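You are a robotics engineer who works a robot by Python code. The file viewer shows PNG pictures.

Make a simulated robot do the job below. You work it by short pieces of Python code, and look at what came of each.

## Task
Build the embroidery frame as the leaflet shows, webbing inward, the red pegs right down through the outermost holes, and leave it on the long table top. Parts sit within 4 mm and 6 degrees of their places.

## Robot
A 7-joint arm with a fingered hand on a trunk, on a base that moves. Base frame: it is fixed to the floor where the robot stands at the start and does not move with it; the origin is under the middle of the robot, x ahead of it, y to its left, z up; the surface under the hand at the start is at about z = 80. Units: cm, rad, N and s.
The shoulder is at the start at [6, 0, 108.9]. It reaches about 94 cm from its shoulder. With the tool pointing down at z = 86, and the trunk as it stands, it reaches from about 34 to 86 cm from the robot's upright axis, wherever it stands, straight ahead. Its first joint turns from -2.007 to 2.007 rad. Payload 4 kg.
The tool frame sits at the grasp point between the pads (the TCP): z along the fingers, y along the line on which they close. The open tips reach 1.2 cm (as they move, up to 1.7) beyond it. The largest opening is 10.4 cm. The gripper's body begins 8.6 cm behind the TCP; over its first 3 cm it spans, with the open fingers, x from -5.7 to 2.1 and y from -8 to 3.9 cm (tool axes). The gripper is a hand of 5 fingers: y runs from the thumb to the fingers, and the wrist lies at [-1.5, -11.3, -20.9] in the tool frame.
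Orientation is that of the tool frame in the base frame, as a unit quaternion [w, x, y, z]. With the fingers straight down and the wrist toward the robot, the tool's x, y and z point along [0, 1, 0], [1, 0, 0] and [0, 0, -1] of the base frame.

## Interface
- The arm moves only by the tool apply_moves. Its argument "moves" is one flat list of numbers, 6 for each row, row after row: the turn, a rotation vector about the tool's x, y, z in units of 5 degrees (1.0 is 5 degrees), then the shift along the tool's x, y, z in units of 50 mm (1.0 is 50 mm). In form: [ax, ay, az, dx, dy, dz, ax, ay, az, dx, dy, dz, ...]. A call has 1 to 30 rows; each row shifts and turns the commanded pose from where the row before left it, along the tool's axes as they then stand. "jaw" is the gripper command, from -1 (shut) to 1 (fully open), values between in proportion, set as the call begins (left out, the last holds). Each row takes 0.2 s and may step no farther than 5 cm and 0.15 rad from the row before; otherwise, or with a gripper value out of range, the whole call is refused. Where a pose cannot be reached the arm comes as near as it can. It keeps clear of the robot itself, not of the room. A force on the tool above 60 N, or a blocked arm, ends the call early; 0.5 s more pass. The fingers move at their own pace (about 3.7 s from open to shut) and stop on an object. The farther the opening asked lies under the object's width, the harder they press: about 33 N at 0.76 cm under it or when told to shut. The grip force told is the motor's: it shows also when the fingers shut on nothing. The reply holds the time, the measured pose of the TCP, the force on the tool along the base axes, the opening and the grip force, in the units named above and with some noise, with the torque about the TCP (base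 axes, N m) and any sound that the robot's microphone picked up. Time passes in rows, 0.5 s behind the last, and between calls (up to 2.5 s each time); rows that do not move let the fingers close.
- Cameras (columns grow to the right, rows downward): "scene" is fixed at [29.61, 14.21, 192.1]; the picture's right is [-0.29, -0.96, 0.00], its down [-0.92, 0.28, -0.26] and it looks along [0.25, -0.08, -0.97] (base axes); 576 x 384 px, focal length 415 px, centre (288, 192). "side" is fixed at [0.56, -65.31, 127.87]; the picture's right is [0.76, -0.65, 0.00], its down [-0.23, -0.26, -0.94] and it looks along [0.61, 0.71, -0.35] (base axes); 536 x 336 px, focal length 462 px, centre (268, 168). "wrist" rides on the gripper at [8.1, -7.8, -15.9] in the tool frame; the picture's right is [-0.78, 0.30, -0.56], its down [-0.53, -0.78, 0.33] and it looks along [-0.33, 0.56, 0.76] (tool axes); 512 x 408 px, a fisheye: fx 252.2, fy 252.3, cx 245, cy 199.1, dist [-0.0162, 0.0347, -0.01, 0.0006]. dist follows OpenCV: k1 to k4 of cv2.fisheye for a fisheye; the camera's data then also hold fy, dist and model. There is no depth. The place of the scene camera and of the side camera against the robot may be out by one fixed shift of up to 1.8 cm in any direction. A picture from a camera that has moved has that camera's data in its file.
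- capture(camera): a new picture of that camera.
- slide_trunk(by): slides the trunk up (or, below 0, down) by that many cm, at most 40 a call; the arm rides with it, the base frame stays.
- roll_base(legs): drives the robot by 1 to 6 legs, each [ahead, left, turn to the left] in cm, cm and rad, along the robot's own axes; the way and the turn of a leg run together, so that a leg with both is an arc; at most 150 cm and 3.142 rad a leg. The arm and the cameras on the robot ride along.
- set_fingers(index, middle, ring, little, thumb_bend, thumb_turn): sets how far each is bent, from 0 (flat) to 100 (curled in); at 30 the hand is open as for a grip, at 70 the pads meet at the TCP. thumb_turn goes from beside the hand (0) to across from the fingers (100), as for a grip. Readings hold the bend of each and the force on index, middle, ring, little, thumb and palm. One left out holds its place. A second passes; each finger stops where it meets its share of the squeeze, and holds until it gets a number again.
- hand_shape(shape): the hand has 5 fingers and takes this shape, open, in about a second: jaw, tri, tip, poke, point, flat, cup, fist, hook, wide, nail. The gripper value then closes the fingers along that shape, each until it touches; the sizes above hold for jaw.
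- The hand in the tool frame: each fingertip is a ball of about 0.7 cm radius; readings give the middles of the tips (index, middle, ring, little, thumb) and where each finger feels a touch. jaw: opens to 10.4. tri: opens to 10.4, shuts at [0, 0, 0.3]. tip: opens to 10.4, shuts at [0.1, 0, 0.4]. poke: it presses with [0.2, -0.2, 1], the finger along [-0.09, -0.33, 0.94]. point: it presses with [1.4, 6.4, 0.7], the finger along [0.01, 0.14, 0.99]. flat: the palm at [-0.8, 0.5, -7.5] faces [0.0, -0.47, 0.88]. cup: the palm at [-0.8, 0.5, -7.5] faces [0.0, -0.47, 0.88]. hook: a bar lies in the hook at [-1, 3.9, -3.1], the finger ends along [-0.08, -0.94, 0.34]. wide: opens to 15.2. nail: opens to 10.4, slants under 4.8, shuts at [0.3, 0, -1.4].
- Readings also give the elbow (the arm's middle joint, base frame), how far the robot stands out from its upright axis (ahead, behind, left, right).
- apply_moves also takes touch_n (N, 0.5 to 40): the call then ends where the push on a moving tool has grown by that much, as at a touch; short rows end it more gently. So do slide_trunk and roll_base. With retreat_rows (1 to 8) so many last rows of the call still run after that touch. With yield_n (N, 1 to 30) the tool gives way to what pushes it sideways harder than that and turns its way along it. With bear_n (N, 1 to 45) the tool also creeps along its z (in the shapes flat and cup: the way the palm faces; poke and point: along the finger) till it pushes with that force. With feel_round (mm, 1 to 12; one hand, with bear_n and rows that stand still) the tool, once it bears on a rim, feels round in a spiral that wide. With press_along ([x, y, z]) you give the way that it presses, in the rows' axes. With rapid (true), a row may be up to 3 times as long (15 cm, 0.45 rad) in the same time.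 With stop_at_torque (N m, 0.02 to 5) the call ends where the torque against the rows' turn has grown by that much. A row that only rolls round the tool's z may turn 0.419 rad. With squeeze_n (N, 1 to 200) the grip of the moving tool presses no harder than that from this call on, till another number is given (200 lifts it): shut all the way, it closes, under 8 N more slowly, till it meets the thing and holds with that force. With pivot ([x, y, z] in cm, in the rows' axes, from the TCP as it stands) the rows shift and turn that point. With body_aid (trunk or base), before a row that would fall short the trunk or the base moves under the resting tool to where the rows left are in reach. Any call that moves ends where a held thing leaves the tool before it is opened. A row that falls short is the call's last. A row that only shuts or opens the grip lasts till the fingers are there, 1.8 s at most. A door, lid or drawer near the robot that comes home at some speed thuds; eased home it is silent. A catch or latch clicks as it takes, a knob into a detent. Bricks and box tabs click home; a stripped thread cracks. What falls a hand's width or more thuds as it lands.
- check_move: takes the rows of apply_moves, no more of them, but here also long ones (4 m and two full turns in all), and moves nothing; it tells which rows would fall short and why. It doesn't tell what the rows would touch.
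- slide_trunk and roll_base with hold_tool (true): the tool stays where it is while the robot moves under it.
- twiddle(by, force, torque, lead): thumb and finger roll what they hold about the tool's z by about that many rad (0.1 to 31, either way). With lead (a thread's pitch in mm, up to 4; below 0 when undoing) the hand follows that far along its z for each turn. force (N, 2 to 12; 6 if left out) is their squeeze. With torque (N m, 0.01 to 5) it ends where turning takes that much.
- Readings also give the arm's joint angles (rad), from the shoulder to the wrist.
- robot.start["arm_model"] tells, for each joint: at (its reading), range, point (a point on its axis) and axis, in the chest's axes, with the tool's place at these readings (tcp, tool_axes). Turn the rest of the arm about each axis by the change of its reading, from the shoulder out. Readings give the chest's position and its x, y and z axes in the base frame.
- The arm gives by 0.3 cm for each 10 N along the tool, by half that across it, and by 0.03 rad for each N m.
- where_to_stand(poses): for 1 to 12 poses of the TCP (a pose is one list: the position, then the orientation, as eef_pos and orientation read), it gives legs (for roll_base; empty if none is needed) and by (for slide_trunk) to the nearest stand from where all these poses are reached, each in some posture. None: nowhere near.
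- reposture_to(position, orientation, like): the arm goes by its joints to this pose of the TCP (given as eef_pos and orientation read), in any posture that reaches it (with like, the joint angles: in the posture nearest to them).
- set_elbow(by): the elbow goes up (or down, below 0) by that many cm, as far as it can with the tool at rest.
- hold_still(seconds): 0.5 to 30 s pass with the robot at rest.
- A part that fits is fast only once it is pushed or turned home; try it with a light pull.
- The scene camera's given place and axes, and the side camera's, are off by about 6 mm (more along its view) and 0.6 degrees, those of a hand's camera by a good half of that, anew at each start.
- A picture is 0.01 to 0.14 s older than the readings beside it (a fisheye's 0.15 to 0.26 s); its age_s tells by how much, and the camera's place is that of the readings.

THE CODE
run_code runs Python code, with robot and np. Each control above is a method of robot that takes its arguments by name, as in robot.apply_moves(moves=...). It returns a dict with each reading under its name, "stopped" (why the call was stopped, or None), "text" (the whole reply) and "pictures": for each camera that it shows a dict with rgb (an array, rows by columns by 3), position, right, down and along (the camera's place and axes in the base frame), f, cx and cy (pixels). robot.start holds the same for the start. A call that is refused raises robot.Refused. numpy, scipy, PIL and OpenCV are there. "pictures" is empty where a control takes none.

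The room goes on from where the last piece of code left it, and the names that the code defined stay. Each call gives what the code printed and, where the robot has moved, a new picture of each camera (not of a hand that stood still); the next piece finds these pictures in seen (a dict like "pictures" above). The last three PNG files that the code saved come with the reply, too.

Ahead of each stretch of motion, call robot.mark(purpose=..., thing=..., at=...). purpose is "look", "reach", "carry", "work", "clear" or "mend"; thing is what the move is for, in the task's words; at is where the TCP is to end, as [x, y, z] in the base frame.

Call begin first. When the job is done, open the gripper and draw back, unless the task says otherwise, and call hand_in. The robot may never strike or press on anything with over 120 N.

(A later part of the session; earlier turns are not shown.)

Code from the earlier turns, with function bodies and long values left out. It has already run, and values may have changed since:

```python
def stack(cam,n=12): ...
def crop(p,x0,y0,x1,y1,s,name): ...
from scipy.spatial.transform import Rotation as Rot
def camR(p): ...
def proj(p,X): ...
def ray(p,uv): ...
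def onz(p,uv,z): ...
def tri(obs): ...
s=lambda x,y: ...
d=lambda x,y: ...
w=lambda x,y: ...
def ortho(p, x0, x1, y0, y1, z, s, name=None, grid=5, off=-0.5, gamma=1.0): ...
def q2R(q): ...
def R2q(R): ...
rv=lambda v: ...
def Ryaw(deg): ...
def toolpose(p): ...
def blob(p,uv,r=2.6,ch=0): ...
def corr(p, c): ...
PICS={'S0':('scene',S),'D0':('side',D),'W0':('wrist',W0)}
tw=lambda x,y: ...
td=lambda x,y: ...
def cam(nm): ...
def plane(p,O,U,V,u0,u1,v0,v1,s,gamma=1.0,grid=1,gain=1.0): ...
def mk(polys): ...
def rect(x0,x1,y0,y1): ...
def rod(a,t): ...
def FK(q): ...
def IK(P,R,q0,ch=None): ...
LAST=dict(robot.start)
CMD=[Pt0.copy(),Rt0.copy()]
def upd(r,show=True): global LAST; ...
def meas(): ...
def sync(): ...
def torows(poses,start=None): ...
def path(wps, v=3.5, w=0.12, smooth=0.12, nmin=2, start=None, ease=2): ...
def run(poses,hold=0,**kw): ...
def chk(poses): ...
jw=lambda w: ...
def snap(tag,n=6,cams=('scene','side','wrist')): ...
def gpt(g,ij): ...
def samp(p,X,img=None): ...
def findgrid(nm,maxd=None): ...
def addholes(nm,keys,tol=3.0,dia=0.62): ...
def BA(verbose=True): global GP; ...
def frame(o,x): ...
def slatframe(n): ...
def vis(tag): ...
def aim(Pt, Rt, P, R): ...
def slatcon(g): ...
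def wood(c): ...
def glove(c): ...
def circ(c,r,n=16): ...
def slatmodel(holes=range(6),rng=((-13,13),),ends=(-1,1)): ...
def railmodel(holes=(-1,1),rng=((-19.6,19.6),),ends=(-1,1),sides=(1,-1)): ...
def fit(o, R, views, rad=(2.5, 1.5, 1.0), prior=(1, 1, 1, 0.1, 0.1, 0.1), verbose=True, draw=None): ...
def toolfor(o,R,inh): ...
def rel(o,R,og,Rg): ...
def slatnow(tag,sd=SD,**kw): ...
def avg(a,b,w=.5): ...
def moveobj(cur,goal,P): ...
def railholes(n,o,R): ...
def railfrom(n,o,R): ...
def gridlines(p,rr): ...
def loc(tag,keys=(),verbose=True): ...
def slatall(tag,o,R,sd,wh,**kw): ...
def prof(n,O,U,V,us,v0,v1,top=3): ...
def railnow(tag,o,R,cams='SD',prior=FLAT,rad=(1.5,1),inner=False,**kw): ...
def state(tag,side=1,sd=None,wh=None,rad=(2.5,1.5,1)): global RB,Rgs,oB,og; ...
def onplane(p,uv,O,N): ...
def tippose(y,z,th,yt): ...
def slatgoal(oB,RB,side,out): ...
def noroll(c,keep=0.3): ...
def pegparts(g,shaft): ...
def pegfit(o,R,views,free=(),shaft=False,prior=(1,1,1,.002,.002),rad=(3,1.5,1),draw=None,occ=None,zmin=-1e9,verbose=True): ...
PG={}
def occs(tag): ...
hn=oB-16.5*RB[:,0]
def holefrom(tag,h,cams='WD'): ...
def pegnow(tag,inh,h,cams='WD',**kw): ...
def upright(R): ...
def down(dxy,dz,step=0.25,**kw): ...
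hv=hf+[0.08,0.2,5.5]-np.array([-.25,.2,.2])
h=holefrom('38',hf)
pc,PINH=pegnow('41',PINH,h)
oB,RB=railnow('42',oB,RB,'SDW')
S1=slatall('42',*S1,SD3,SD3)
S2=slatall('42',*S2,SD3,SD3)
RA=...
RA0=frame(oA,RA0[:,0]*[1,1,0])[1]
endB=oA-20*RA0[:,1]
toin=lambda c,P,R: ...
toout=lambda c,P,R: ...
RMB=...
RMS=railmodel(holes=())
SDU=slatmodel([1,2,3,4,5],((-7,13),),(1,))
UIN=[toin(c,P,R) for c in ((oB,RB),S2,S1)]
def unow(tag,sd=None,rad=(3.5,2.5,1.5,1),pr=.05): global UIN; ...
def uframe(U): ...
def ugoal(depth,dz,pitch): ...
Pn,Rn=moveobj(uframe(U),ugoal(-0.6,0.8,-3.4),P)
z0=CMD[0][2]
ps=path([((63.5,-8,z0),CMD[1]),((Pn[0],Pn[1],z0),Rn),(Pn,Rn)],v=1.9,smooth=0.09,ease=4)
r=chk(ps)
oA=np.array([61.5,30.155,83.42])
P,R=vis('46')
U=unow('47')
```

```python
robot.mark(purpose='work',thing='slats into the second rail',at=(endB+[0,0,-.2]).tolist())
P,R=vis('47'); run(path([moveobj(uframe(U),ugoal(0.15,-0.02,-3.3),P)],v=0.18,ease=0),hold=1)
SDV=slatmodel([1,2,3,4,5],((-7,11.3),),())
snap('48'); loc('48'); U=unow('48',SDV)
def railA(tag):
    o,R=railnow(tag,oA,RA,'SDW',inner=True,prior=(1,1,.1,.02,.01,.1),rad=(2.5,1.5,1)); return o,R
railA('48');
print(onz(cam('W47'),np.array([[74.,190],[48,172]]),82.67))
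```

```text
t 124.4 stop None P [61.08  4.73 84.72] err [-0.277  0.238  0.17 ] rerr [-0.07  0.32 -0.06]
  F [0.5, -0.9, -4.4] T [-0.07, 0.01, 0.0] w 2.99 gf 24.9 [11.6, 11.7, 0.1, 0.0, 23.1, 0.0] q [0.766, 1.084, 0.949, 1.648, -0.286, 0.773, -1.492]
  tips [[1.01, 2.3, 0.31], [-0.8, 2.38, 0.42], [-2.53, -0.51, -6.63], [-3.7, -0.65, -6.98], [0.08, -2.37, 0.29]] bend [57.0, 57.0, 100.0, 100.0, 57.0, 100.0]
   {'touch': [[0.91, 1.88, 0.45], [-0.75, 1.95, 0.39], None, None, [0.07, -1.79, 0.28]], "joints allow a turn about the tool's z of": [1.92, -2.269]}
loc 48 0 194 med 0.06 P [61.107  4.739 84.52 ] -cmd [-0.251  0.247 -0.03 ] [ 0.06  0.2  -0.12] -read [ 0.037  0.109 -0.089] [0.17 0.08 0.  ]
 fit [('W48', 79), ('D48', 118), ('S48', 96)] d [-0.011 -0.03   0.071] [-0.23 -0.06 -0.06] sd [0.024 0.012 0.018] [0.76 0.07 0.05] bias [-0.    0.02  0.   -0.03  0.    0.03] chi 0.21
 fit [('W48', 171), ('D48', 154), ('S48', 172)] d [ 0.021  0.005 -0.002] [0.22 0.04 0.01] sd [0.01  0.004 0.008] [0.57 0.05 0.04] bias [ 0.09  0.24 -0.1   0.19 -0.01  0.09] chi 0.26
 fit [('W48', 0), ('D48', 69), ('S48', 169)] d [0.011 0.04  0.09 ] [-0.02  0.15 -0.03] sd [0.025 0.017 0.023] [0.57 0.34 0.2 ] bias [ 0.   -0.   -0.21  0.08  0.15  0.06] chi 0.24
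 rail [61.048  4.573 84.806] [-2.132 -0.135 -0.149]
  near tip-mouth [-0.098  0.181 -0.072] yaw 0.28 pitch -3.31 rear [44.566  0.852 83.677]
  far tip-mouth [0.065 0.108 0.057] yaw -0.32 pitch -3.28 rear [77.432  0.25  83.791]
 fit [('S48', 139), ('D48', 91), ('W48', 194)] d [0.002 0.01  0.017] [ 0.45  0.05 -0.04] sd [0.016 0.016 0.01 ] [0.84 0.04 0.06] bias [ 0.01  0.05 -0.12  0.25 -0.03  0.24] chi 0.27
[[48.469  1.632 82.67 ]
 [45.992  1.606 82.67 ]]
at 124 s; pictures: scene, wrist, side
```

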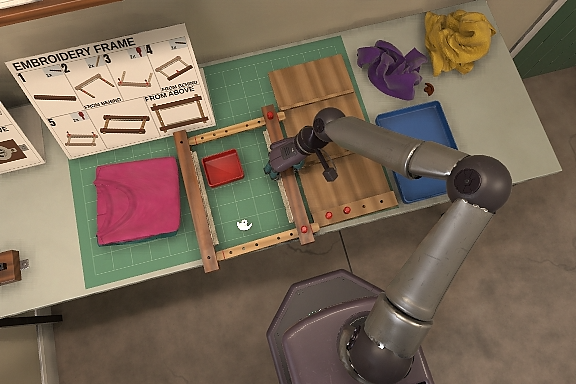

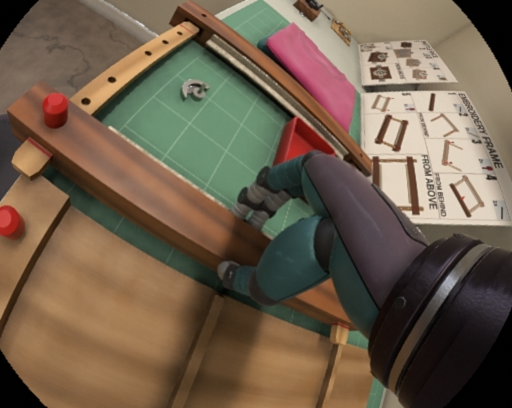

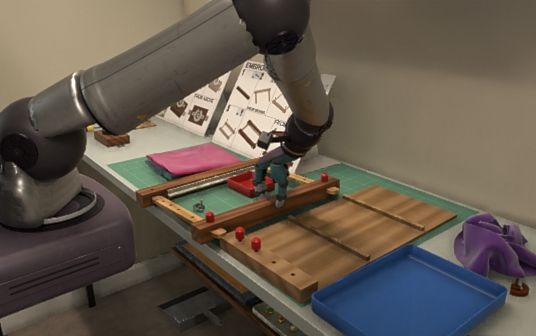

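```python
P,R=vis('48'); run(path([(CMD[0]+1.1*RA0[:,1]+[0.01,0,-0.1],rv(RA0[:,1]*np.radians(0.1))@CMD[1])],v=0.25,ease=0),touch_n=4)
SDV=slatmodel([1,2,3,4,5],((-7,11),),())
snap('49'); loc('49'); U=unow('49',SDV); railA('49');
```

```text
t 126.2 stop None P [61.15  5.68 84.67] err [-0.235  0.088  0.22 ] rerr [-0.07  0.11 -0.06]
  F [0.3, 0.1, -3.8] T [-0.01, 0.03, 0.04] w 2.99 gf 25.4 [12.2, 10.9, 0.0, 0.0, 22.9, 0.0] q [0.745, 1.082, 0.948, 1.649, -0.286, 0.759, -1.475]
  tips [[0.91, 2.47, 0.46], [-0.97, 2.26, 0.44], [-2.53, -0.51, -6.63], [-3.7, -0.65, -6.98], [0.08, -2.37, 0.29]] bend [57.0, 57.0, 100.0, 100.0, 57.0, 100.0]
   {'touch': [[0.91, 1.86, 0.43], [-0.87, 1.86, 0.38], None, None, [0.05, -1.97, 0.33]], "joints allow a turn about the tool's z of": [1.92, -2.269]}
loc 49 0 182 med 0.05 P [61.138  5.805 84.542] -cmd [-0.247  0.213  0.092] [ 0.01  0.13 -0.07] -read [-0.029  0.179 -0.071] [ 0.03  0.05 -0.01]
 fit [('W49', 80), ('D49', 116), ('S49', 95)] d [ 0.083  0.017 -0.059] [ 0.16  0.32 -0.69] sd [0.025 0.011 0.017] [0.77 0.07 0.04] bias [ 0.   -0.04 -0.    0.01  0.    0.09] chi 0.22
 fit [('W49', 169), ('D49', 151), ('S49', 165)] d [ 0.163 -0.118  0.037] [ 0.1   0.16 -0.28] sd [0.01  0.004 0.008] [0.53 0.05 0.04] bias [ 0.13  0.2  -0.14  0.19  0.07  0.11] chi 0.26
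 fit [('W49', 0), ('D49', 70), ('S49', 167)] d [-0.284 -0.127 -0.167] [-0.01  0.03 -0.26] sd [0.026 0.017 0.025] [0.57 0.41 0.22] bias [ 0.   -0.   -0.26  0.11  0.08  0.03] chi 0.28
 rail [61.163  5.652 84.769] [-2.02   0.195 -0.795]
  near tip-mouth [ 0.08   1.395 -0.073] yaw 0.05 pitch -3.52 rear [44.65   2.07  83.777]
  far tip-mouth [ 0.253  0.892 -0.1  ] yaw -0.53 pitch -3.35 rear [77.529  1.035 83.668]
 fit [('S49', 139), ('D49', 89), ('W49', 198)] d [-0.009  0.009 -0.   ] [ 0.22 -0.   -0.04] sd [0.015 0.016 0.01 ] [0.77 0.04 0.06] bias [ 0.01  0.07 -0.11  0.26 -0.03  0.19] chi 0.29
at 126 s; pictures: scene, wrist, side
```

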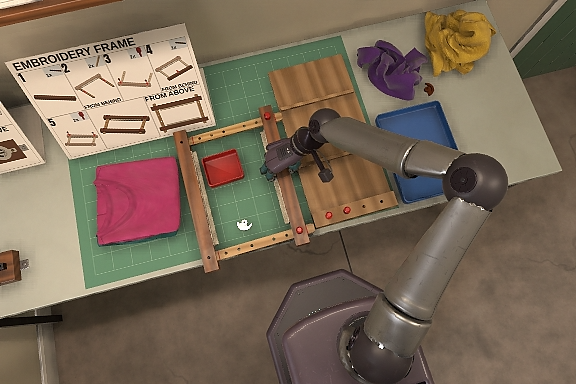

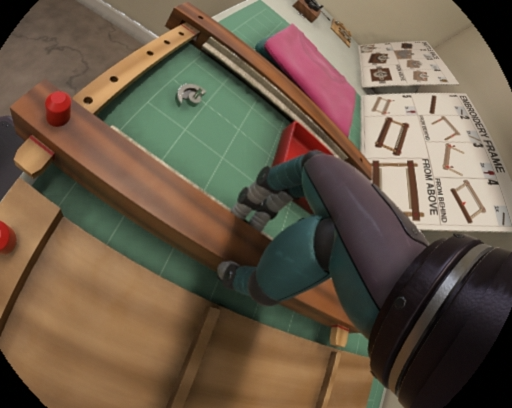

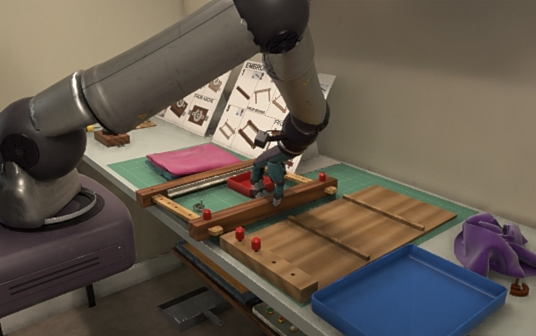

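```python
def bgoal(out,dz,dx=0,roll=0,yaw=0): return oA+RA0@np.array([dx,-20-out,dz]),RA0@rv(np.radians([roll,0,yaw]))
P,R=vis('49'); b=U[0]; b=(b[0],RA0@rv(np.radians([-2.4,0.19,-0.8])))
run(path([moveobj(b,bgoal(4.55,0.2,-0.03,-0.2,-0.5),P)],v=0.25,ease=1))
snap('50'); loc('50'); U=unow('50',SDV); railA('50');
```

```text
t 127.9 stop None P [61.13  5.77 83.29] err [-0.168  0.214 -0.017] rerr [-0.09 -0.13  0.11]
  F [0.1, -0.3, -3.2] T [0.02, 0.01, 0.0] w 2.99 gf 25.5 [11.8, 11.2, 0.0, 0.0, 23.2, 0.0] q [0.768, 1.129, 0.956, 1.649, -0.286, 0.747, -1.518]
  tips [[0.95, 2.27, 0.39], [-0.97, 2.26, 0.44], [-2.53, -0.51, -6.63], [-3.7, -0.65, -6.98], [0.08, -2.37, 0.29]] bend [57.0, 57.0, 100.0, 100.0, 57.0, 100.0]
   {'touch': [[0.89, 2.02, 0.36], [-1.0, 1.98, 0.37], None, None, [0.1, -1.94, 0.3]], "joints allow a turn about the tool's z of": [6.283, -2.269]}
loc 50 0 163 med 0.05 P [60.997  5.809 83.423] -cmd [-0.3    0.253  0.116] [-0.1   0.04 -0.06] -read [ 0.008  0.076 -0.035] [-0.02  0.06 -0.22]
 fit [('W50', 78), ('D50', 120), ('S50', 95)] d [ 0.038  0.021 -0.065] [0.21 0.03 0.16] sd [0.028 0.013 0.02 ] [0.85 0.08 0.05] bias [-0.    0.08 -0.    0.02  0.    0.22] chi 0.4
 fit [('W50', 169), ('D50', 161), ('S50', 170)] d [-0.023 -0.088  0.135] [ 0.03 -0.91 -0.49] sd [0.01  0.004 0.008] [0.53 0.06 0.04] bias [ 0.1   0.21 -0.13  0.23  0.02  0.06] chi 0.33
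 fit [('W50', 0), ('D50', 73), ('S50', 170)] d [ 0.043 -0.039  0.098] [-0.01 -0.05 -0.43] sd [0.025 0.018 0.026] [0.57 0.45 0.23] bias [-0.    0.   -0.17  0.06  0.2   0.05] chi 0.19
 rail [61.06   5.669 83.58 ] [ 0.279 -0.06  -0.334]
  near tip-mouth [ 0.028  1.37  -0.048] yaw -0.14 pitch -0.53 rear [44.504  1.995 82.341]
  far tip-mouth [ 0.136  1.102 -0.164] yaw -0.66 pitch -1.20 rear [77.351  1.207 82.553]
 fit [('S50', 140), ('D50', 99), ('W50', 188)] d [0.002 0.009 0.005] [-0.3  -0.05 -0.04] sd [0.015 0.016 0.009] [0.7  0.04 0.06] bias [ 0.01  0.04 -0.1   0.21  0.02  0.08] chi 0.25
at 128 s; pictures: scene, wrist, side
```

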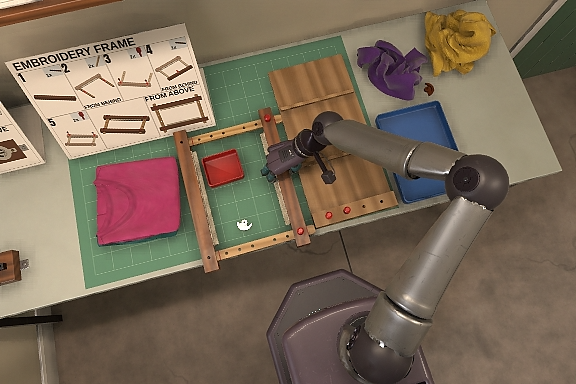

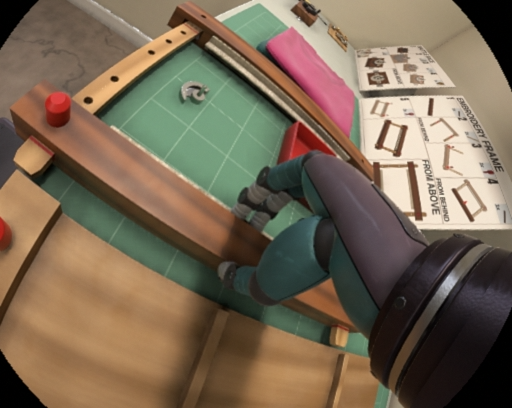

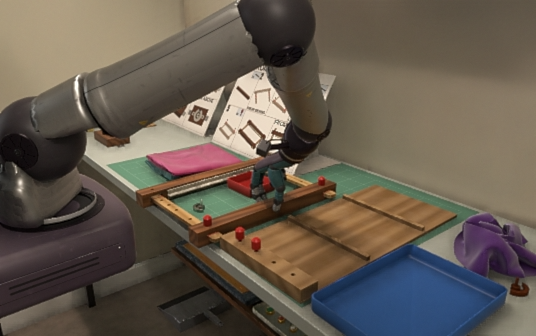

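```python
run(path([(CMD[0]+2.0*RA0[:,1]+[0.04,0,-0.04],rv([0,0,np.radians(0.25)])@CMD[1])],v=0.35,ease=1),touch_n=5)
SDV=slatmodel([1,2,3,4],((-7,8),),())
snap('51'); loc('51'); U=unow('51',SDV); railA('51');
```

```text
t 129.6 stop None P [61.12  7.71 83.32] err [-0.25   0.154  0.053] rerr [-0.21 -0.01 -0.14]
  F [0.3, -0.5, -4.3] T [-0.05, 0.0, -0.01] w 2.99 gf 25.4 [11.6, 11.4, 0.0, 0.0, 23.1, 0.1] q [0.724, 1.126, 0.951, 1.653, -0.284, 0.717, -1.487]
  tips [[0.95, 2.27, 0.39], [-0.97, 2.26, 0.44], [-2.53, -0.51, -6.63], [-3.7, -0.65, -6.98], [0.07, -2.42, 0.26]] bend [57.0, 57.0, 100.0, 100.0, 57.0, 100.0]
   {'touch': [[0.87, 1.91, 0.42], [-1.03, 1.87, 0.39], None, None, [-0.08, -1.99, 0.28]], "joints allow a turn about the tool's z of": [6.283, -2.443]}
loc 51 0 209 med 0.09 P [61.107  7.64  83.229] -cmd [-0.262  0.084 -0.038] [-0.1  -0.04 -0.13] -read [ 0.093 -0.    -0.14 ] [ 0.07 -0.01 -0.04]
 fit [('W51', 19), ('D51', 119), ('S51', 88)] d [0.02  0.076 0.096] [ 0.48 -0.04  0.43] sd [0.028 0.019 0.018] [1.07 0.08 0.05] bias [-0.    1.06  0.   -0.13  0.    0.04] chi 0.26
 fit [('W51', 140), ('D51', 119), ('S51', 140)] d [-0.214  0.008  0.118] [ 0.14 -0.51  0.16] sd [0.011 0.004 0.008] [0.55 0.08 0.05] bias [ 0.08  0.18 -0.01  0.21  0.08  0.08] chi 0.28
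 fit [('W51', 0), ('D51', 72), ('S51', 140)] d [0.185 0.057 0.167] [-0.02 -1.44  0.72] sd [0.027 0.02  0.034] [0.57 0.55 0.29] bias [-0.   -0.   -0.17  0.09  0.19  0.04] chi 0.27
 rail [61.192  7.575 83.483] [ 0.765 -0.184  0.274]
  near tip-mouth [-0.012  2.937 -0.018] yaw 0.20 pitch -0.01 rear [44.655  3.559 82.118]
  far tip-mouth [-0.104  3.18   0.176] yaw 0.29 pitch 0.22 rear [77.607  3.273 82.197]
 fit [('S51', 140), ('D51', 83), ('W51', 181)] d [-0.002 -0.003 -0.012] [-0.6  -0.04  0.  ] sd [0.015 0.016 0.01 ] [0.74 0.04 0.06] bias [-0.01  0.03 -0.09  0.22  0.02  0.02] chi 0.27
at 130 s; pictures: scene, wrist, side
```

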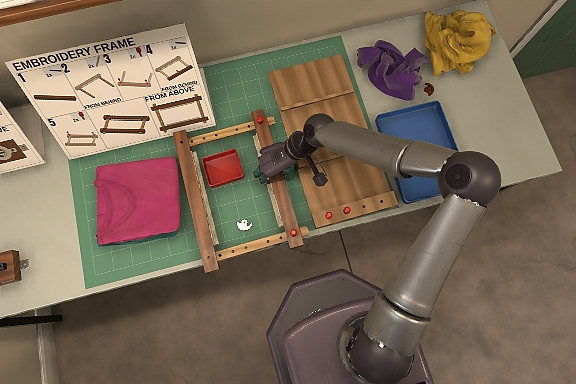

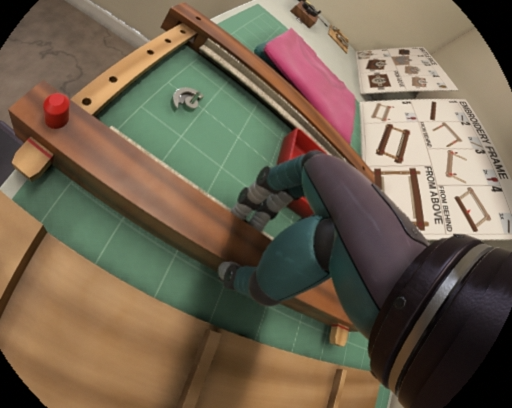

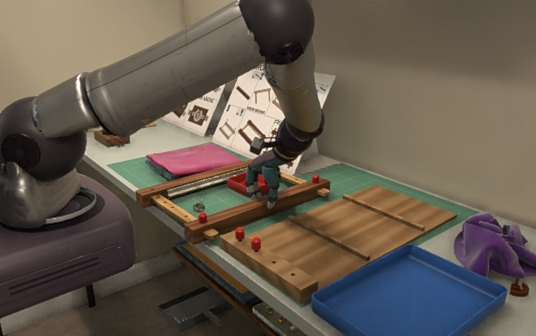

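```python
run(path([(CMD[0]+2.3*RA0[:,1]+[-0.02,0,0.06],CMD[1])],v=0.35,ease=2),touch_n=5)
SDV=slatmodel([1,2,3,4],((-7,7),),())
snap('52'); loc('52'); U=unow('52',SDV); railA('52');
```

```text
t 131.8 stop None P [61.32 10.08 83.33] err [-0.067  0.224  0.003] rerr [-0.21 -0.01 -0.14]
  F [0.6, 0.3, -2.9] T [-0.01, 0.04, 0.02] w 2.99 gf 24.7 [11.6, 11.4, 0.0, 0.0, 23.2, 0.0] q [0.672, 1.121, 0.946, 1.656, -0.279, 0.686, -1.449]
  tips [[0.95, 2.27, 0.39], [-0.97, 2.26, 0.44], [-2.53, -0.51, -6.63], [-3.7, -0.65, -6.98], [0.07, -2.42, 0.26]] bend [57.0, 57.0, 100.0, 100.0, 57.0, 100.0]
   {'touch': [[0.97, 1.84, 0.33], [-0.99, 1.95, 0.45], None, None, [-0.04, -1.9, 0.27]], "joints allow a turn about the tool's z of": [6.283, -2.443]}
loc 52 0 267 med 0.09 P [61.115 10.088 83.342] -cmd [-0.272  0.232  0.015] [-0.13 -0.03 -0.12] -read [ 0.01  -0.07  -0.046] [ 0.04  0.01 -0.09]
 fit [('W52', 76), ('D52', 118), ('S52', 94)] d [-0.01  -0.104 -0.021] [-0.76  0.01 -0.04] sd [0.026 0.012 0.019] [0.84 0.07 0.05] bias [-0.    0.09 -0.   -0.06  0.   -0.05] chi 0.27
 fit [('W52', 134), ('D52', 116), ('S52', 134)] d [-0.015 -0.008 -0.045] [0.04 0.31 0.01] sd [0.01  0.004 0.008] [0.54 0.08 0.05] bias [ 0.08  0.17 -0.07  0.24  0.13  0.07] chi 0.22
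 fit [('W52', 0), ('D52', 75), ('S52', 134)] d [-0.066  0.004 -0.031] [-0.02  0.31  0.02] sd [0.027 0.019 0.03 ] [0.57 0.45 0.27] bias [-0.   -0.   -0.21  0.2   0.13  0.02] chi 0.25
 rail [61.188  9.92  83.574] [-0.02  -0.161  0.242]
  near tip-mouth [-0.045  5.366 -0.032] yaw 0.22 pitch -0.35 rear [44.674  5.989 82.27 ]
  far tip-mouth [-0.147  5.564  0.163] yaw 0.31 pitch -0.12 rear [77.614  5.658 82.353]
 fit [('S52', 145), ('D52', 78), ('W52', 147)] d [-0.014  0.    -0.011] [-0.73 -0.01 -0.01] sd [0.016 0.016 0.012] [0.77 0.05 0.06] bias [-0.04  0.04 -0.1   0.2   0.07 -0.03] chi 0.27
at 132 s; pictures: scene, wrist, side
```

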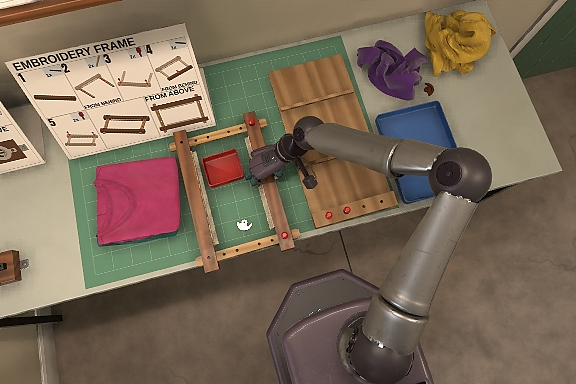

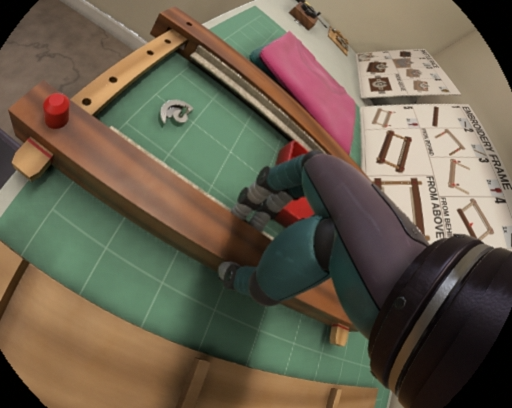

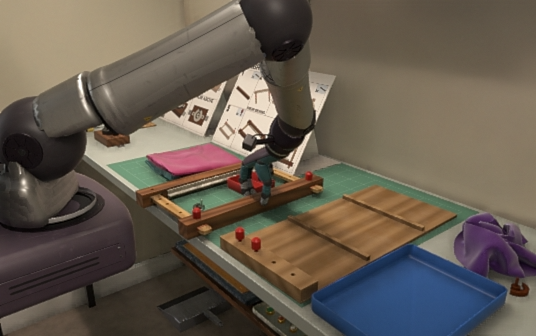

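```python
run(path([(CMD[0]+0.27*RA0[:,1]+[0,0,-0.08],rv([0,0,np.radians(-0.3)])@CMD[1])],v=0.07,ease=0))
SDV=slatmodel([1,2,3,4],((-7,7),(12.4,13.1)),(1,))
snap('53'); loc('53'); U=unow('53',slatmodel([1,2,3,4],((-7,7),),()),rad=(2,1.5,1)); railA('53');
```

```text
t 133.1 stop None P [61.23 10.21 83.22] err [-0.161  0.084 -0.027] rerr [-0.21 -0.01  0.16]
  F [-0.6, -0.1, -4.5] T [0.04, 0.0, 0.02] w 2.99 gf 25.5 [11.5, 11.5, 0.0, 0.0, 22.7, 0.0] q [0.667, 1.122, 0.944, 1.656, -0.281, 0.681, -1.445]
  tips [[0.74, 2.34, 0.33], [-0.97, 2.47, 0.36], [-2.53, -0.51, -6.63], [-3.7, -0.65, -6.98], [0.07, -2.42, 0.26]] bend [57.0, 57.0, 100.0, 100.0, 57.0, 100.0]
   {'touch': [[0.76, 1.96, 0.31], [-0.94, 1.92, 0.47], None, None, [0.02, -1.91, 0.32]], "joints allow a turn about the tool's z of": [6.283, -2.443]}
loc 53 0 268 med 0.1 P [61.082 10.416 83.25 ] -cmd [-0.31   0.29   0.004] [-0.13 -0.03  0.17] -read [ 0.028  0.07  -0.021] [ 0.05 -0.03  0.04]
 fit [('W53', 76), ('D53', 117), ('S53', 99)] d [ 0.088  0.011 -0.023] [0.42 0.19 0.41] sd [0.028 0.012 0.018] [0.85 0.07 0.05] bias [-0.   -0.02  0.   -0.01  0.    0.04] chi 0.22
 fit [('W53', 134), ('D53', 125), ('S53', 133)] d [-0.122 -0.047  0.067] [ 0.04 -0.06  0.06] sd [0.01  0.004 0.008] [0.54 0.08 0.05] bias [ 0.1   0.18 -0.09  0.23  0.06  0.08] chi 0.25
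 fit [('W53', 0), ('D53', 81), ('S53', 134)] d [ 0.033 -0.05   0.017] [-0.01 -0.31  0.21] sd [0.027 0.019 0.031] [0.57 0.44 0.26] bias [ 0.   -0.   -0.23  0.26  0.14  0.01] chi 0.26
 rail [61.244 10.258 83.46 ] [0.404 0.032 0.64 ]
  near tip-mouth [-0.046  5.577 -0.04 ] yaw 0.27 pitch -0.29 rear [44.701  6.199 82.231]
  far tip-mouth [-0.184  5.921  0.168] yaw 0.52 pitch 0.19 rear [77.685  6.014 82.205]
 fit [('S53', 145), ('D53', 78), ('W53', 143)] d [-0.007 -0.004 -0.013] [-0.84  0.01  0.01] sd [0.015 0.016 0.012] [0.77 0.05 0.06] bias [-0.01  0.04 -0.1   0.18  0.12 -0.06] chi 0.26
at 133 s; pictures: scene, wrist, side
```

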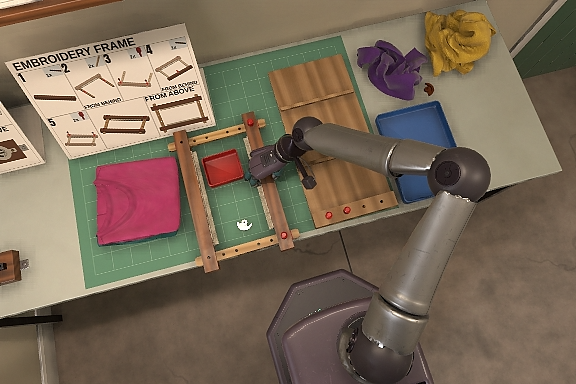

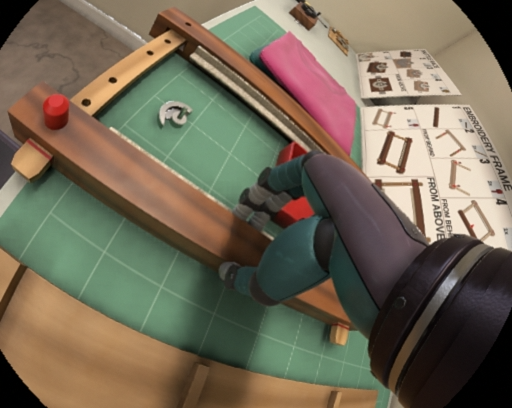

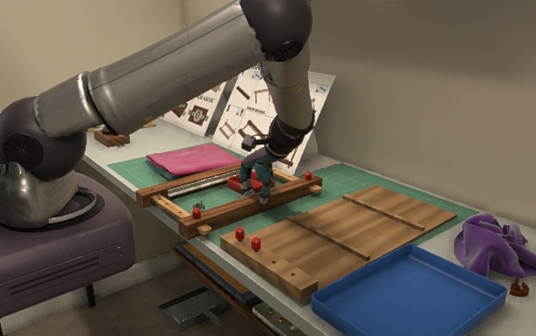

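```python
def depths(tag,cams='WDS',A=None):
    o,R=A or (oA,RA0); out=[]
    for c,s_ in zip(U[1:],(-1,1)):
        o0=np.r_[c[0][:2],oA[2]-1.3]; R0=frame(o0,c[1][:,0]*[1,1,0])[1]
        for cs in (cams,'S'):
            o1_,R1_=fit(o0,R0,{k+tag:(SDV if k=='S' else slatmodel([1,2,3,4],((-7,7),),())) for k in cs},prior=(1,1,.04 if len(cs)>1 else .005,.002,.002,.1),rad=(2,1.5,1),verbose=False)
            e=R.T@(o1_+10*R1_[:,0]-(o+16.5*s_*R[:,0])); print(' slat',s_,cs,'hole off',e)
depths('53')
run(path([(CMD[0]+0.02*RA0[:,1],rv([0,0,np.radians(-0.75)])@CMD[1])],w=0.004,ease=0))
snap('54'); loc('54'); U=unow('54',slatmodel([1,2,3,4],((-7,7),),()),rad=(2,1.5,1)); railA('54'); depths('54')
```

```text
slat -1 WDS hole off [-0.027 -0.221 -1.308]
 slat -1 S hole off [-0.056 -0.204 -1.3  ]
 slat 1 WDS hole off [-0.107  0.129 -1.216]
 slat 1 S hole off [-0.07   0.139 -1.299]
t 134.1 stop None P [61.12 10.37 83.4 ] err [-0.271  0.224  0.153] rerr [-0.32 -0.01  0.11]
  F [-0.3, -0.1, -4.1] T [0.02, -0.01, 0.01] w 2.99 gf 25.6 [11.3, 11.6, 0.0, 0.0, 22.9, 0.0] q [0.667, 1.117, 0.942, 1.663, -0.276, 0.67, -1.433]
  tips [[0.74, 2.34, 0.33], [-0.97, 2.47, 0.36], [-2.53, -0.51, -6.63], [-3.7, -0.65, -6.98], [-0.07, -2.42, 0.34]] bend [57.0, 57.0, 100.0, 100.0, 58.0, 100.0]
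   {'touch': [[0.72, 1.93, 0.38], [-0.93, 1.83, 0.34], None, None, [-0.1, -1.87, 0.32]], "joints allow a turn about the tool's z of": [6.283, -2.443]}
loc 54 0 270 med 0.09 P [61.102 10.399 83.257] -cmd [-0.289  0.253  0.011] [-0.13  0.06  0.41] -read [-0.011  0.186 -0.103] [ 0.05 -0.02  0.48]
 fit [('W54', 76), ('D54', 117), ('S54', 94)] d [-0.025 -0.032  0.065] [-0.21 -0.14  0.23] sd [0.027 0.011 0.018] [0.85 0.07 0.04] bias [ 0.   -0.09  0.   -0.05  0.    0.  ] chi 0.21
 fit [('W54', 133), ('D54', 115), ('S54', 131)] d [-0.077  0.089 -0.033] [-0.08 -0.02  0.54] sd [0.01  0.004 0.008] [0.54 0.08 0.05] bias [ 0.09  0.18 -0.1   0.25  0.01  0.08] chi 0.22
 fit [('W54', 0), ('D54', 80), ('S54', 130)] d [0.108 0.111 0.057] [-0.02 -0.01  0.46] sd [0.027 0.019 0.031] [0.57 0.44 0.27] bias [ 0.   -0.   -0.21  0.23  0.15  0.02] chi 0.28
 rail [61.238 10.207 83.531] [ 0.186 -0.025  0.362]
  near tip-mouth [-0.038  5.628 -0.039] yaw 0.30 pitch -0.27 rear [44.724  6.25  82.224]
  far tip-mouth [-0.179  5.864  0.2  ] yaw 0.47 pitch 0.18 rear [77.665  5.958 82.243]
 fit [('S54', 145), ('D54', 76), ('W54', 147)] d [-0.    -0.002 -0.014] [-0.83 -0.    0.01] sd [0.015 0.016 0.012] [0.77 0.05 0.06] bias [ 0.04  0.04 -0.09  0.18  0.11 -0.05] chi 0.27
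 slat -1 WDS hole off [-0.018 -0.17  -1.307]
 slat -1 S hole off [-0.047 -0.163 -1.3  ]
 slat 1 WDS hole off [-0.126  0.069 -1.16 ]
 slat 1 S hole off [-0.07   0.077 -1.3  ]
at 134 s; pictures: scene, wrist, side
```

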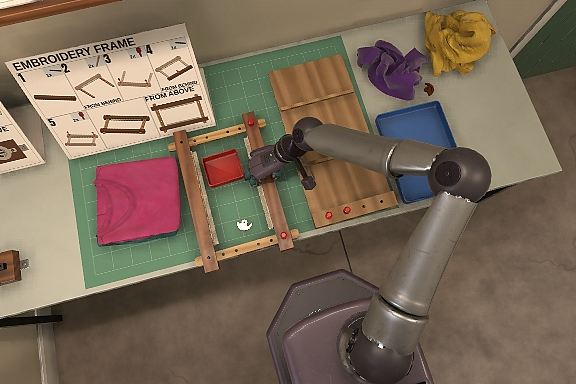

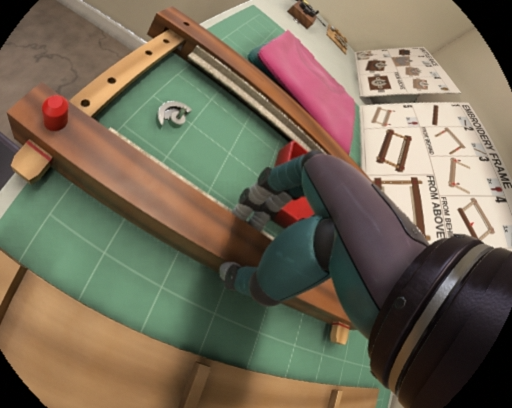

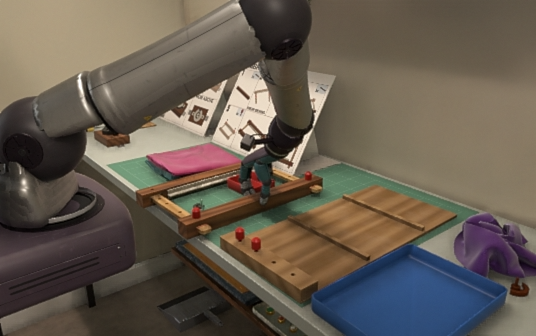

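```python
run(path([(CMD[0]+0.04*RA0[:,1]+[-0.03,0,-0.06],rv([0,0,np.radians(-0.5)])@CMD[1])],w=0.003,ease=0))
snap('55'); loc('55'); U=unow('55',slatmodel([1,2,3,4],((-7,7),),()),rad=(2,1.5,1)); railA('55'); depths('55')
```

```text
t 134.9 stop None P [61.1  10.38 83.37] err [-0.262  0.194  0.183] rerr [-0.2   0.1   0.04]
  F [0.6, 0.1, -2.6] T [-0.01, 0.02, 0.0] w 2.99 gf 24.6 [11.2, 11.7, 0.0, 0.0, 22.9, 0.0] q [0.667, 1.114, 0.941, 1.667, -0.274, 0.663, -1.426]
  tips [[0.74, 2.34, 0.33], [-0.97, 2.47, 0.36], [-2.53, -0.51, -6.63], [-3.7, -0.65, -6.98], [-0.07, -2.42, 0.34]] bend [57.0, 57.0, 100.0, 100.0, 58.0, 100.0]
   {'touch': [[0.8, 1.89, 0.35], [-0.85, 1.95, 0.38], None, None, [-0.14, -1.8, 0.3]], "joints allow a turn about the tool's z of": [6.283, -2.443]}
loc 55 0 264 med 0.08 P [61.072 10.383 83.209] -cmd [-0.29   0.197  0.023] [-0.13  0.12  0.43] -read [ 0.005  0.132 -0.199] [ 0.05 -0.03  0.42]
 fit [('W55', 74), ('D55', 118), ('S55', 94)] d [ 0.004 -0.01   0.023] [-0.05 -0.08  0.15] sd [0.027 0.012 0.019] [0.87 0.08 0.05] bias [ 0.   -0.05 -0.   -0.06  0.   -0.05] chi 0.26
 fit [('W55', 134), ('D55', 113), ('S55', 134)] d [-0.053  0.056  0.013] [-0.   -0.13  0.39] sd [0.011 0.005 0.009] [0.54 0.08 0.05] bias [ 0.08  0.19 -0.04  0.24  0.07  0.08] chi 0.26
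 fit [('W55', 0), ('D55', 80), ('S55', 134)] d [0.047 0.061 0.063] [-0.04  0.08  0.36] sd [0.027 0.019 0.032] [0.57 0.44 0.26] bias [ 0.   -0.   -0.25  0.25  0.2   0.03] chi 0.23
 rail [61.21  10.18  83.507] [ 0.127 -0.045  0.034]
  near tip-mouth [-0.025  5.694 -0.028] yaw 0.22 pitch -0.15 rear [44.696  6.317 82.178]
  far tip-mouth [-0.163  5.756  0.168] yaw 0.35 pitch 0.08 rear [77.621  5.85  82.26 ]
 fit [('S55', 144), ('D55', 77), ('W55', 149)] d [-0.009 -0.003 -0.014] [-0.71  0.    0.01] sd [0.015 0.016 0.012] [0.72 0.05 0.06] bias [ 0.09  0.03 -0.1   0.2   0.11 -0.03] chi 0.25
 slat -1 WDS hole off [-0.011 -0.102 -1.304]
 slat -1 S hole off [-0.034 -0.011 -1.3  ]
 slat 1 WDS hole off [-0.116 -0.051 -1.175]
 slat 1 S hole off [-0.058 -0.046 -1.302]
at 135 s; pictures: scene, wrist, side
```

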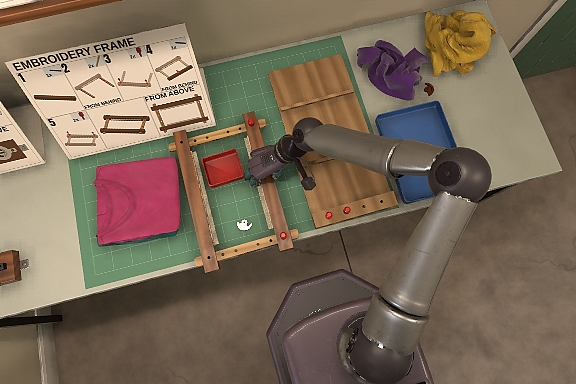

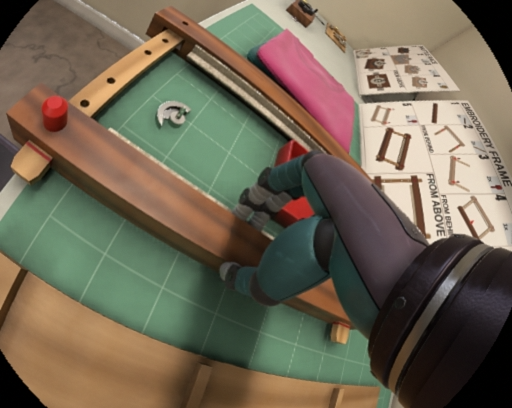

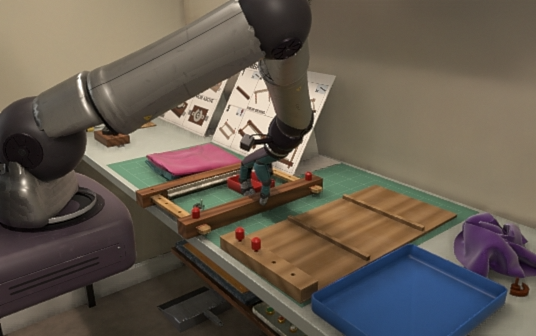

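```python
run(path([(CMD[0]+0.075*RA0[:,1]+[0,0,-0.09],CMD[1])],v=0.04,ease=0))
snap('56'); loc('56'); U=unow('56',slatmodel([1,2,3,4],((-7,7),),()),rad=(2,1.5,1)); depths('56')
```

```text
t 136.2 stop None P [61.05 10.32 83.24] err [-0.313  0.059  0.143] rerr [-0.2   0.22  0.04]
  F [0.7, 0.3, -2.9] T [0.01, -0.01, -0.03] w 2.99 gf 24.8 [11.4, 11.7, 0.0, 0.0, 22.8, 0.0] q [0.668, 1.117, 0.939, 1.667, -0.274, 0.66, -1.428]
  tips [[0.74, 2.34, 0.33], [-0.97, 2.47, 0.36], [-2.53, -0.51, -6.63], [-3.7, -0.65, -6.98], [-0.07, -2.42, 0.34]] bend [57.0, 57.0, 100.0, 100.0, 58.0, 100.0]
   {'touch': [[0.78, 1.91, 0.44], [-0.89, 1.91, 0.48], None, None, [-0.13, -1.92, 0.31]], "joints allow a turn about the tool's z of": [6.283, -2.443]}
loc 56 0 264 med 0.1 P [61.041 10.426 83.132] -cmd [-0.322  0.166  0.036] [-0.11  0.17 -0.06] -read [ 0.021  0.104 -0.029] [ 0.06  0.01 -0.05]
 fit [('W56', 75), ('D56', 119), ('S56', 92)] d [ 0.002  0.02  -0.048] [ 0.37 -0.03  0.1 ] sd [0.027 0.011 0.018] [0.84 0.07 0.04] bias [ 0.   -0.07 -0.   -0.01  0.    0.06] chi 0.23
 fit [('W56', 133), ('D56', 124), ('S56', 134)] d [0.007 0.064 0.01 ] [-0.04 -0.15  0.4 ] sd [0.01  0.004 0.008] [0.54 0.08 0.05] bias [ 0.1   0.18 -0.04  0.28  0.05  0.06] chi 0.27
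 fit [('W56', 0), ('D56', 69), ('S56', 133)] d [ 0.115  0.026 -0.086] [-0.02  0.33  0.31] sd [0.028 0.019 0.031] [0.57 0.46 0.27] bias [ 0.    0.   -0.21  0.05  0.27  0.03] chi 0.22
 rail [61.18  10.242 83.381] [ 0.516 -0.033 -0.356]
  near tip-mouth [-0.016  5.884 -0.037] yaw 0.13 pitch 0.02 rear [44.664  6.507 82.084]
  far tip-mouth [-0.089  5.774 -0.081] yaw 0.16 pitch -0.24 rear [77.602  5.868 82.166]
 slat -1 WDS hole off [-0.009  0.083 -1.33 ]
 slat -1 S hole off [-0.028  0.082 -1.3  ]
 slat 1 WDS hole off [-0.079 -0.04  -1.313]
 slat 1 S hole off [-0.087 -0.044 -1.302]
at 136 s; pictures: scene, wrist, side
```

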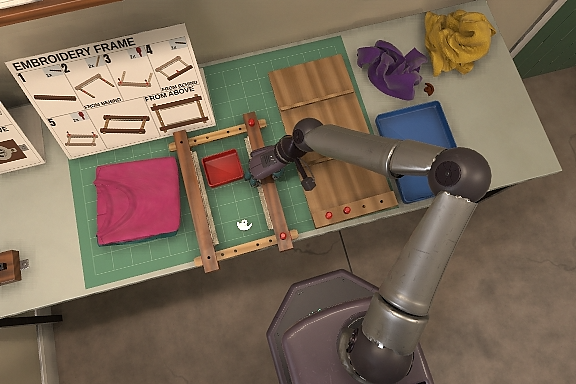

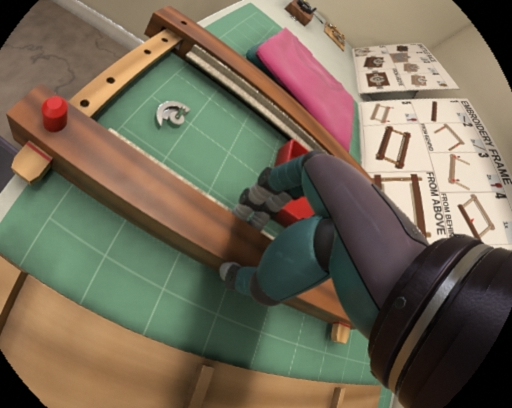

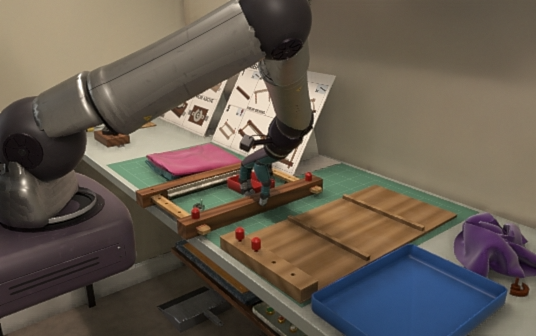

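```python
robot.mark(purpose='clear',thing='rail with slats',at=[61.0,10.4,89.0])
run([],hold=1,jaw=jw(4.3))
snap('57'); loc('57'); depths('57'); railA('57');
```

```text
t 137.6 stop None P [61.06 10.24 83.06] err [-0.303 -0.021 -0.037] rerr [-0.2   0.22  0.04]
  F [-0.8, 0.2, -0.1] T [0.01, 0.0, 0.01] w 4.42 gf 0.1 [0.0, 0.0, 0.0, 0.0, 0.1, 0.0] q [0.668, 1.117, 0.937, 1.669, -0.276, 0.66, -1.428]
  tips [[0.78, 2.96, 0.36], [-0.84, 2.93, 0.43], [-2.4, -0.7, -5.78], [-3.57, -0.83, -6.42], [-0.03, -2.95, 0.33]] bend [53.0, 53.0, 97.0, 98.0, 53.0, 100.0]
   {'mean force': [0.33, 0.38, -0.08], "joints allow a turn about the tool's z of": [6.283, -2.443]}
loc 57 0 263 med 0.09 P [60.995 10.342 83.045] -cmd [-0.368  0.081 -0.051] [-0.15  0.19 -0.06] -read [-0.016  0.093  0.01 ] [-0.03  0.02  0.06]
 slat -1 WDS hole off [-0.01   0.068 -1.331]
 slat -1 S hole off [-0.039  0.077 -1.299]
 slat 1 WDS hole off [-0.069 -0.079 -1.312]
 slat 1 S hole off [-0.079 -0.079 -1.302]
 fit [('S57', 144), ('D57', 78), ('W57', 149)] d [-0.009 -0.003 -0.018] [-0.69 -0.01 -0.  ] sd [0.015 0.016 0.012] [0.71 0.05 0.06] bias [ 0.09  0.05 -0.1   0.19  0.11 -0.03] chi 0.25
at 138 s; pictures: scene, wrist, side
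```

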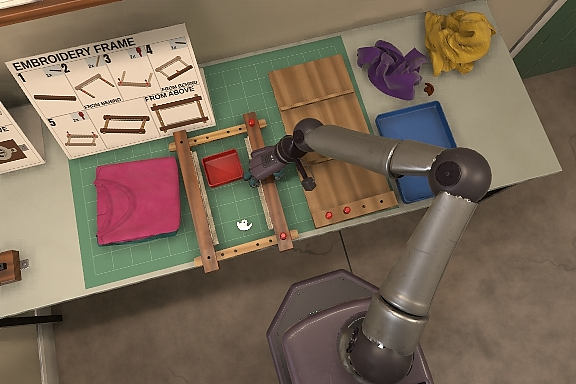

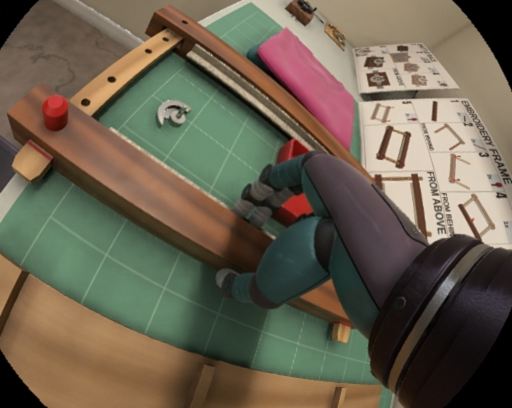

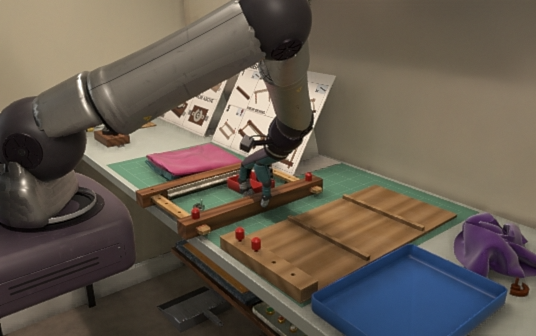

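```python
print('leaflet top',tri([(cam('S0'),np.array([184.7,22.8])),(cam('D0'),np.array([336.2,75.7])),(cam('W2'),np.array([451.5,146.5]))]))
PEGT=np.array([-0.03,0.08,-0.56])
Rp=Ryaw(35); gp=PG['p1']+[.02,.03,0]-Rp@PEGT; OFF=np.array([-.27,.15,.15])
robot.mark(purpose='reach',thing='red peg',at=gp.tolist())
ps=path([(CMD[0]+[0,0,5.5],CMD[1]),(gp-OFF+[0,0,5],Rp),(gp-OFF,Rp)],v=2.5,w=0.13,smooth=0.1,ease=3)
r=chk(ps); assert 'every row' in r['text']
run(ps,hold=2)
snap('58'); P,R=loc('58')
pk=pegfit(PG['p1'],np.eye(3),['W58'],prior=(1,1,.02,.002,.002),occ=occs('58')); print(R.T@(pk[0]-P),R.T@(PG['p1']-P))
depths('58')
```

```text
leaflet top (array([ 96.549,  18.981, 106.526]), [array([0.036, 0.102]), array([-0.802,  0.146]), array([0.839, 1.112])])
16 every row is in reach
fingertips at the last pose, as now bent (base frame): [[48.3, -0.3, 84.4], [49.3, -1.7, 84.4], [47.2, -5.1, 90.6], [47.8, -6.1, 91.2], [44.0, -4.3, 84.5]]
t 141.4 stop None P [46.31 -2.65 84.77] err [-0.289 -0.005  0.024] rerr [ 0.26 -0.    0.13]
  F [-0.4, 0.7, 1.4] T [-0.02, 0.01, 0.01] w 4.42 gf 0.2 [0.0, 0.1, 0.0, 0.0, 0.0, 0.0] q [1.293, 0.777, 0.937, 2.402, -0.075, -0.044, -1.138]
  tips [[0.78, 2.96, 0.36], [-0.84, 2.93, 0.43], [-2.53, -0.72, -5.61], [-3.77, -0.89, -6.19], [-0.03, -2.95, 0.33]] bend [53.0, 53.0, 95.0, 96.0, 53.0, 100.0]
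   {'mean force': [-0.01, -0.15, -0.33], "joints allow a turn about the tool's z of": [6.283, -3.665]}
loc 58 0 178 med 0.07 P [46.228 -2.592 84.74 ] -cmd [-0.371  0.053 -0.006] [ 0.31 -0.03  0.03] -read [ 0.07   0.107 -0.078] [ 0.02  0.06 -0.01]
 peg [('W58', 72)] top [46.418 -2.529 85.455] axis [-0.    -0.001  1.   ] sd [0.016 0.006 0.02 ] [0.1 0.1] {} bias [-0.03] chi 0.32
[-0.055  0.195 -0.715] [-0.019  0.187 -0.715]
 slat -1 WDS hole off [-0.016  0.06  -1.308]
 slat -1 S hole off [-0.039  0.076 -1.3  ]
 slat 1 WDS hole off [-0.072 -0.082 -1.272]
 slat 1 S hole off [-0.083 -0.085 -1.301]
at 141 s; pictures: scene, wrist, side
```

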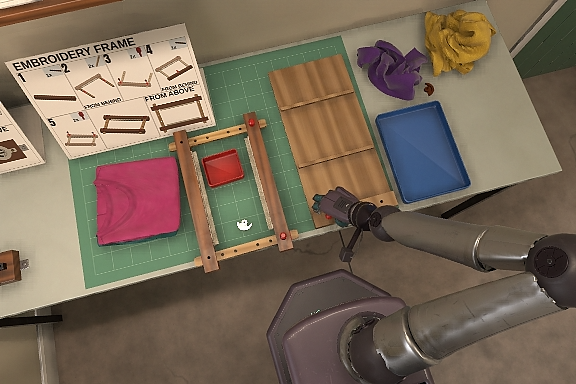

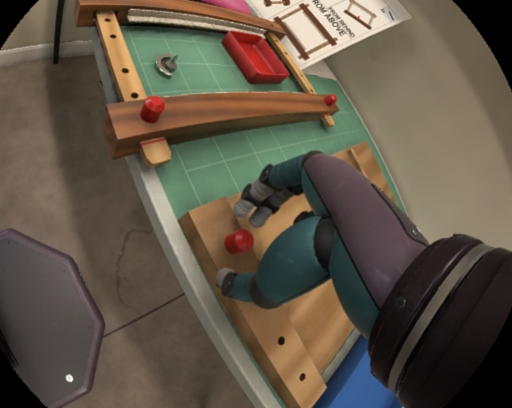

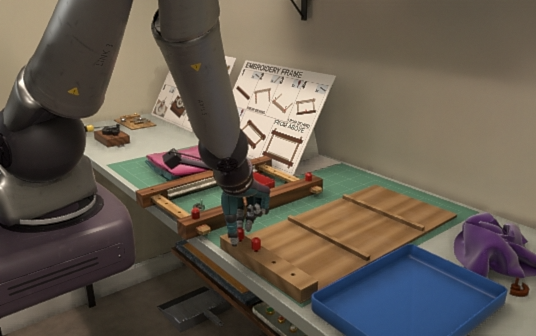

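```python
run([(CMD[0]+CMD[1]@np.array([-0.02,0.1,-0.17]),CMD[1])],hold=4,jaw=-1,squeeze_n=8)
assert LAST['finger forces'][4]>3
hn=oA-16.5*RA0[:,0]; hf=oA+16.5*RA0[:,0]
robot.mark(purpose='carry',thing='red peg',at=(hn+[0,0,1.5]).tolist())
hv=hn+[0,0,5.5]-np.array([-.3,.15,.1])-CMD[1]@np.array([-.2,0,0])
ps=path([(CMD[0]+[0,0,4],CMD[1]),(CMD[0]+[0,2.5,8],CMD[1]),(hv+[0,-3,3.5],CMD[1]),(hv,CMD[1])],v=2.8,smooth=0.06,ease=4)
r=chk(ps+path([(hv-[0,0,4.2],CMD[1])],start=ps[-1],ease=0)); assert 'every row' in r['text']
run(ps,hold=1)
snap('59'); P,R=loc('59')
h=holefrom('59',hn); print(hn)
pc,PINH=pegnow('59',(np.array([-.22,0,-.56]),R.T@np.eye(3)),h); pc,PINH=pegnow('59',PINH,h)
```

```text
t 143.0 stop None P [46.28 -2.61 84.9 ] err [-0.412 -0.006 -0.016] rerr [ 0.26 -0.    0.13]
  F [0.4, 0.2, 0.5] T [-0.02, 0.01, 0.03] w 1.0 gf 1.3 [1.3, 0.8, 0.0, 0.0, 1.6, 0.0] q [1.292, 0.77, 0.942, 2.402, -0.07, -0.04, -1.134]
  tips [[0.92, 0.83, 0.47], [-0.86, 1.29, 0.45], [-2.53, -0.72, -5.61], [-3.77, -0.89, -6.19], [0.0, -1.6, 0.29]] bend [67.0, 66.0, 95.0, 96.0, 64.0, 100.0]
   {'mean force': [-0.06, 0.32, 0.06], 'touch': [[0.48, 0.54, 0.5], [-0.59, 0.67, 0.3], None, None, [0.05, -1.08, 0.38]], "joints allow a turn about the tool's z of": [6.283, -3.665]}
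Traceback (most recent call last):
  File "code79", line 3, in <module>
    assert LAST['finger forces'][4]>3
           ^^^^^^^^^^^^^^^^^^^^^^^^^^
AssertionError
at 143 s; pictures: scene, wrist, side
```

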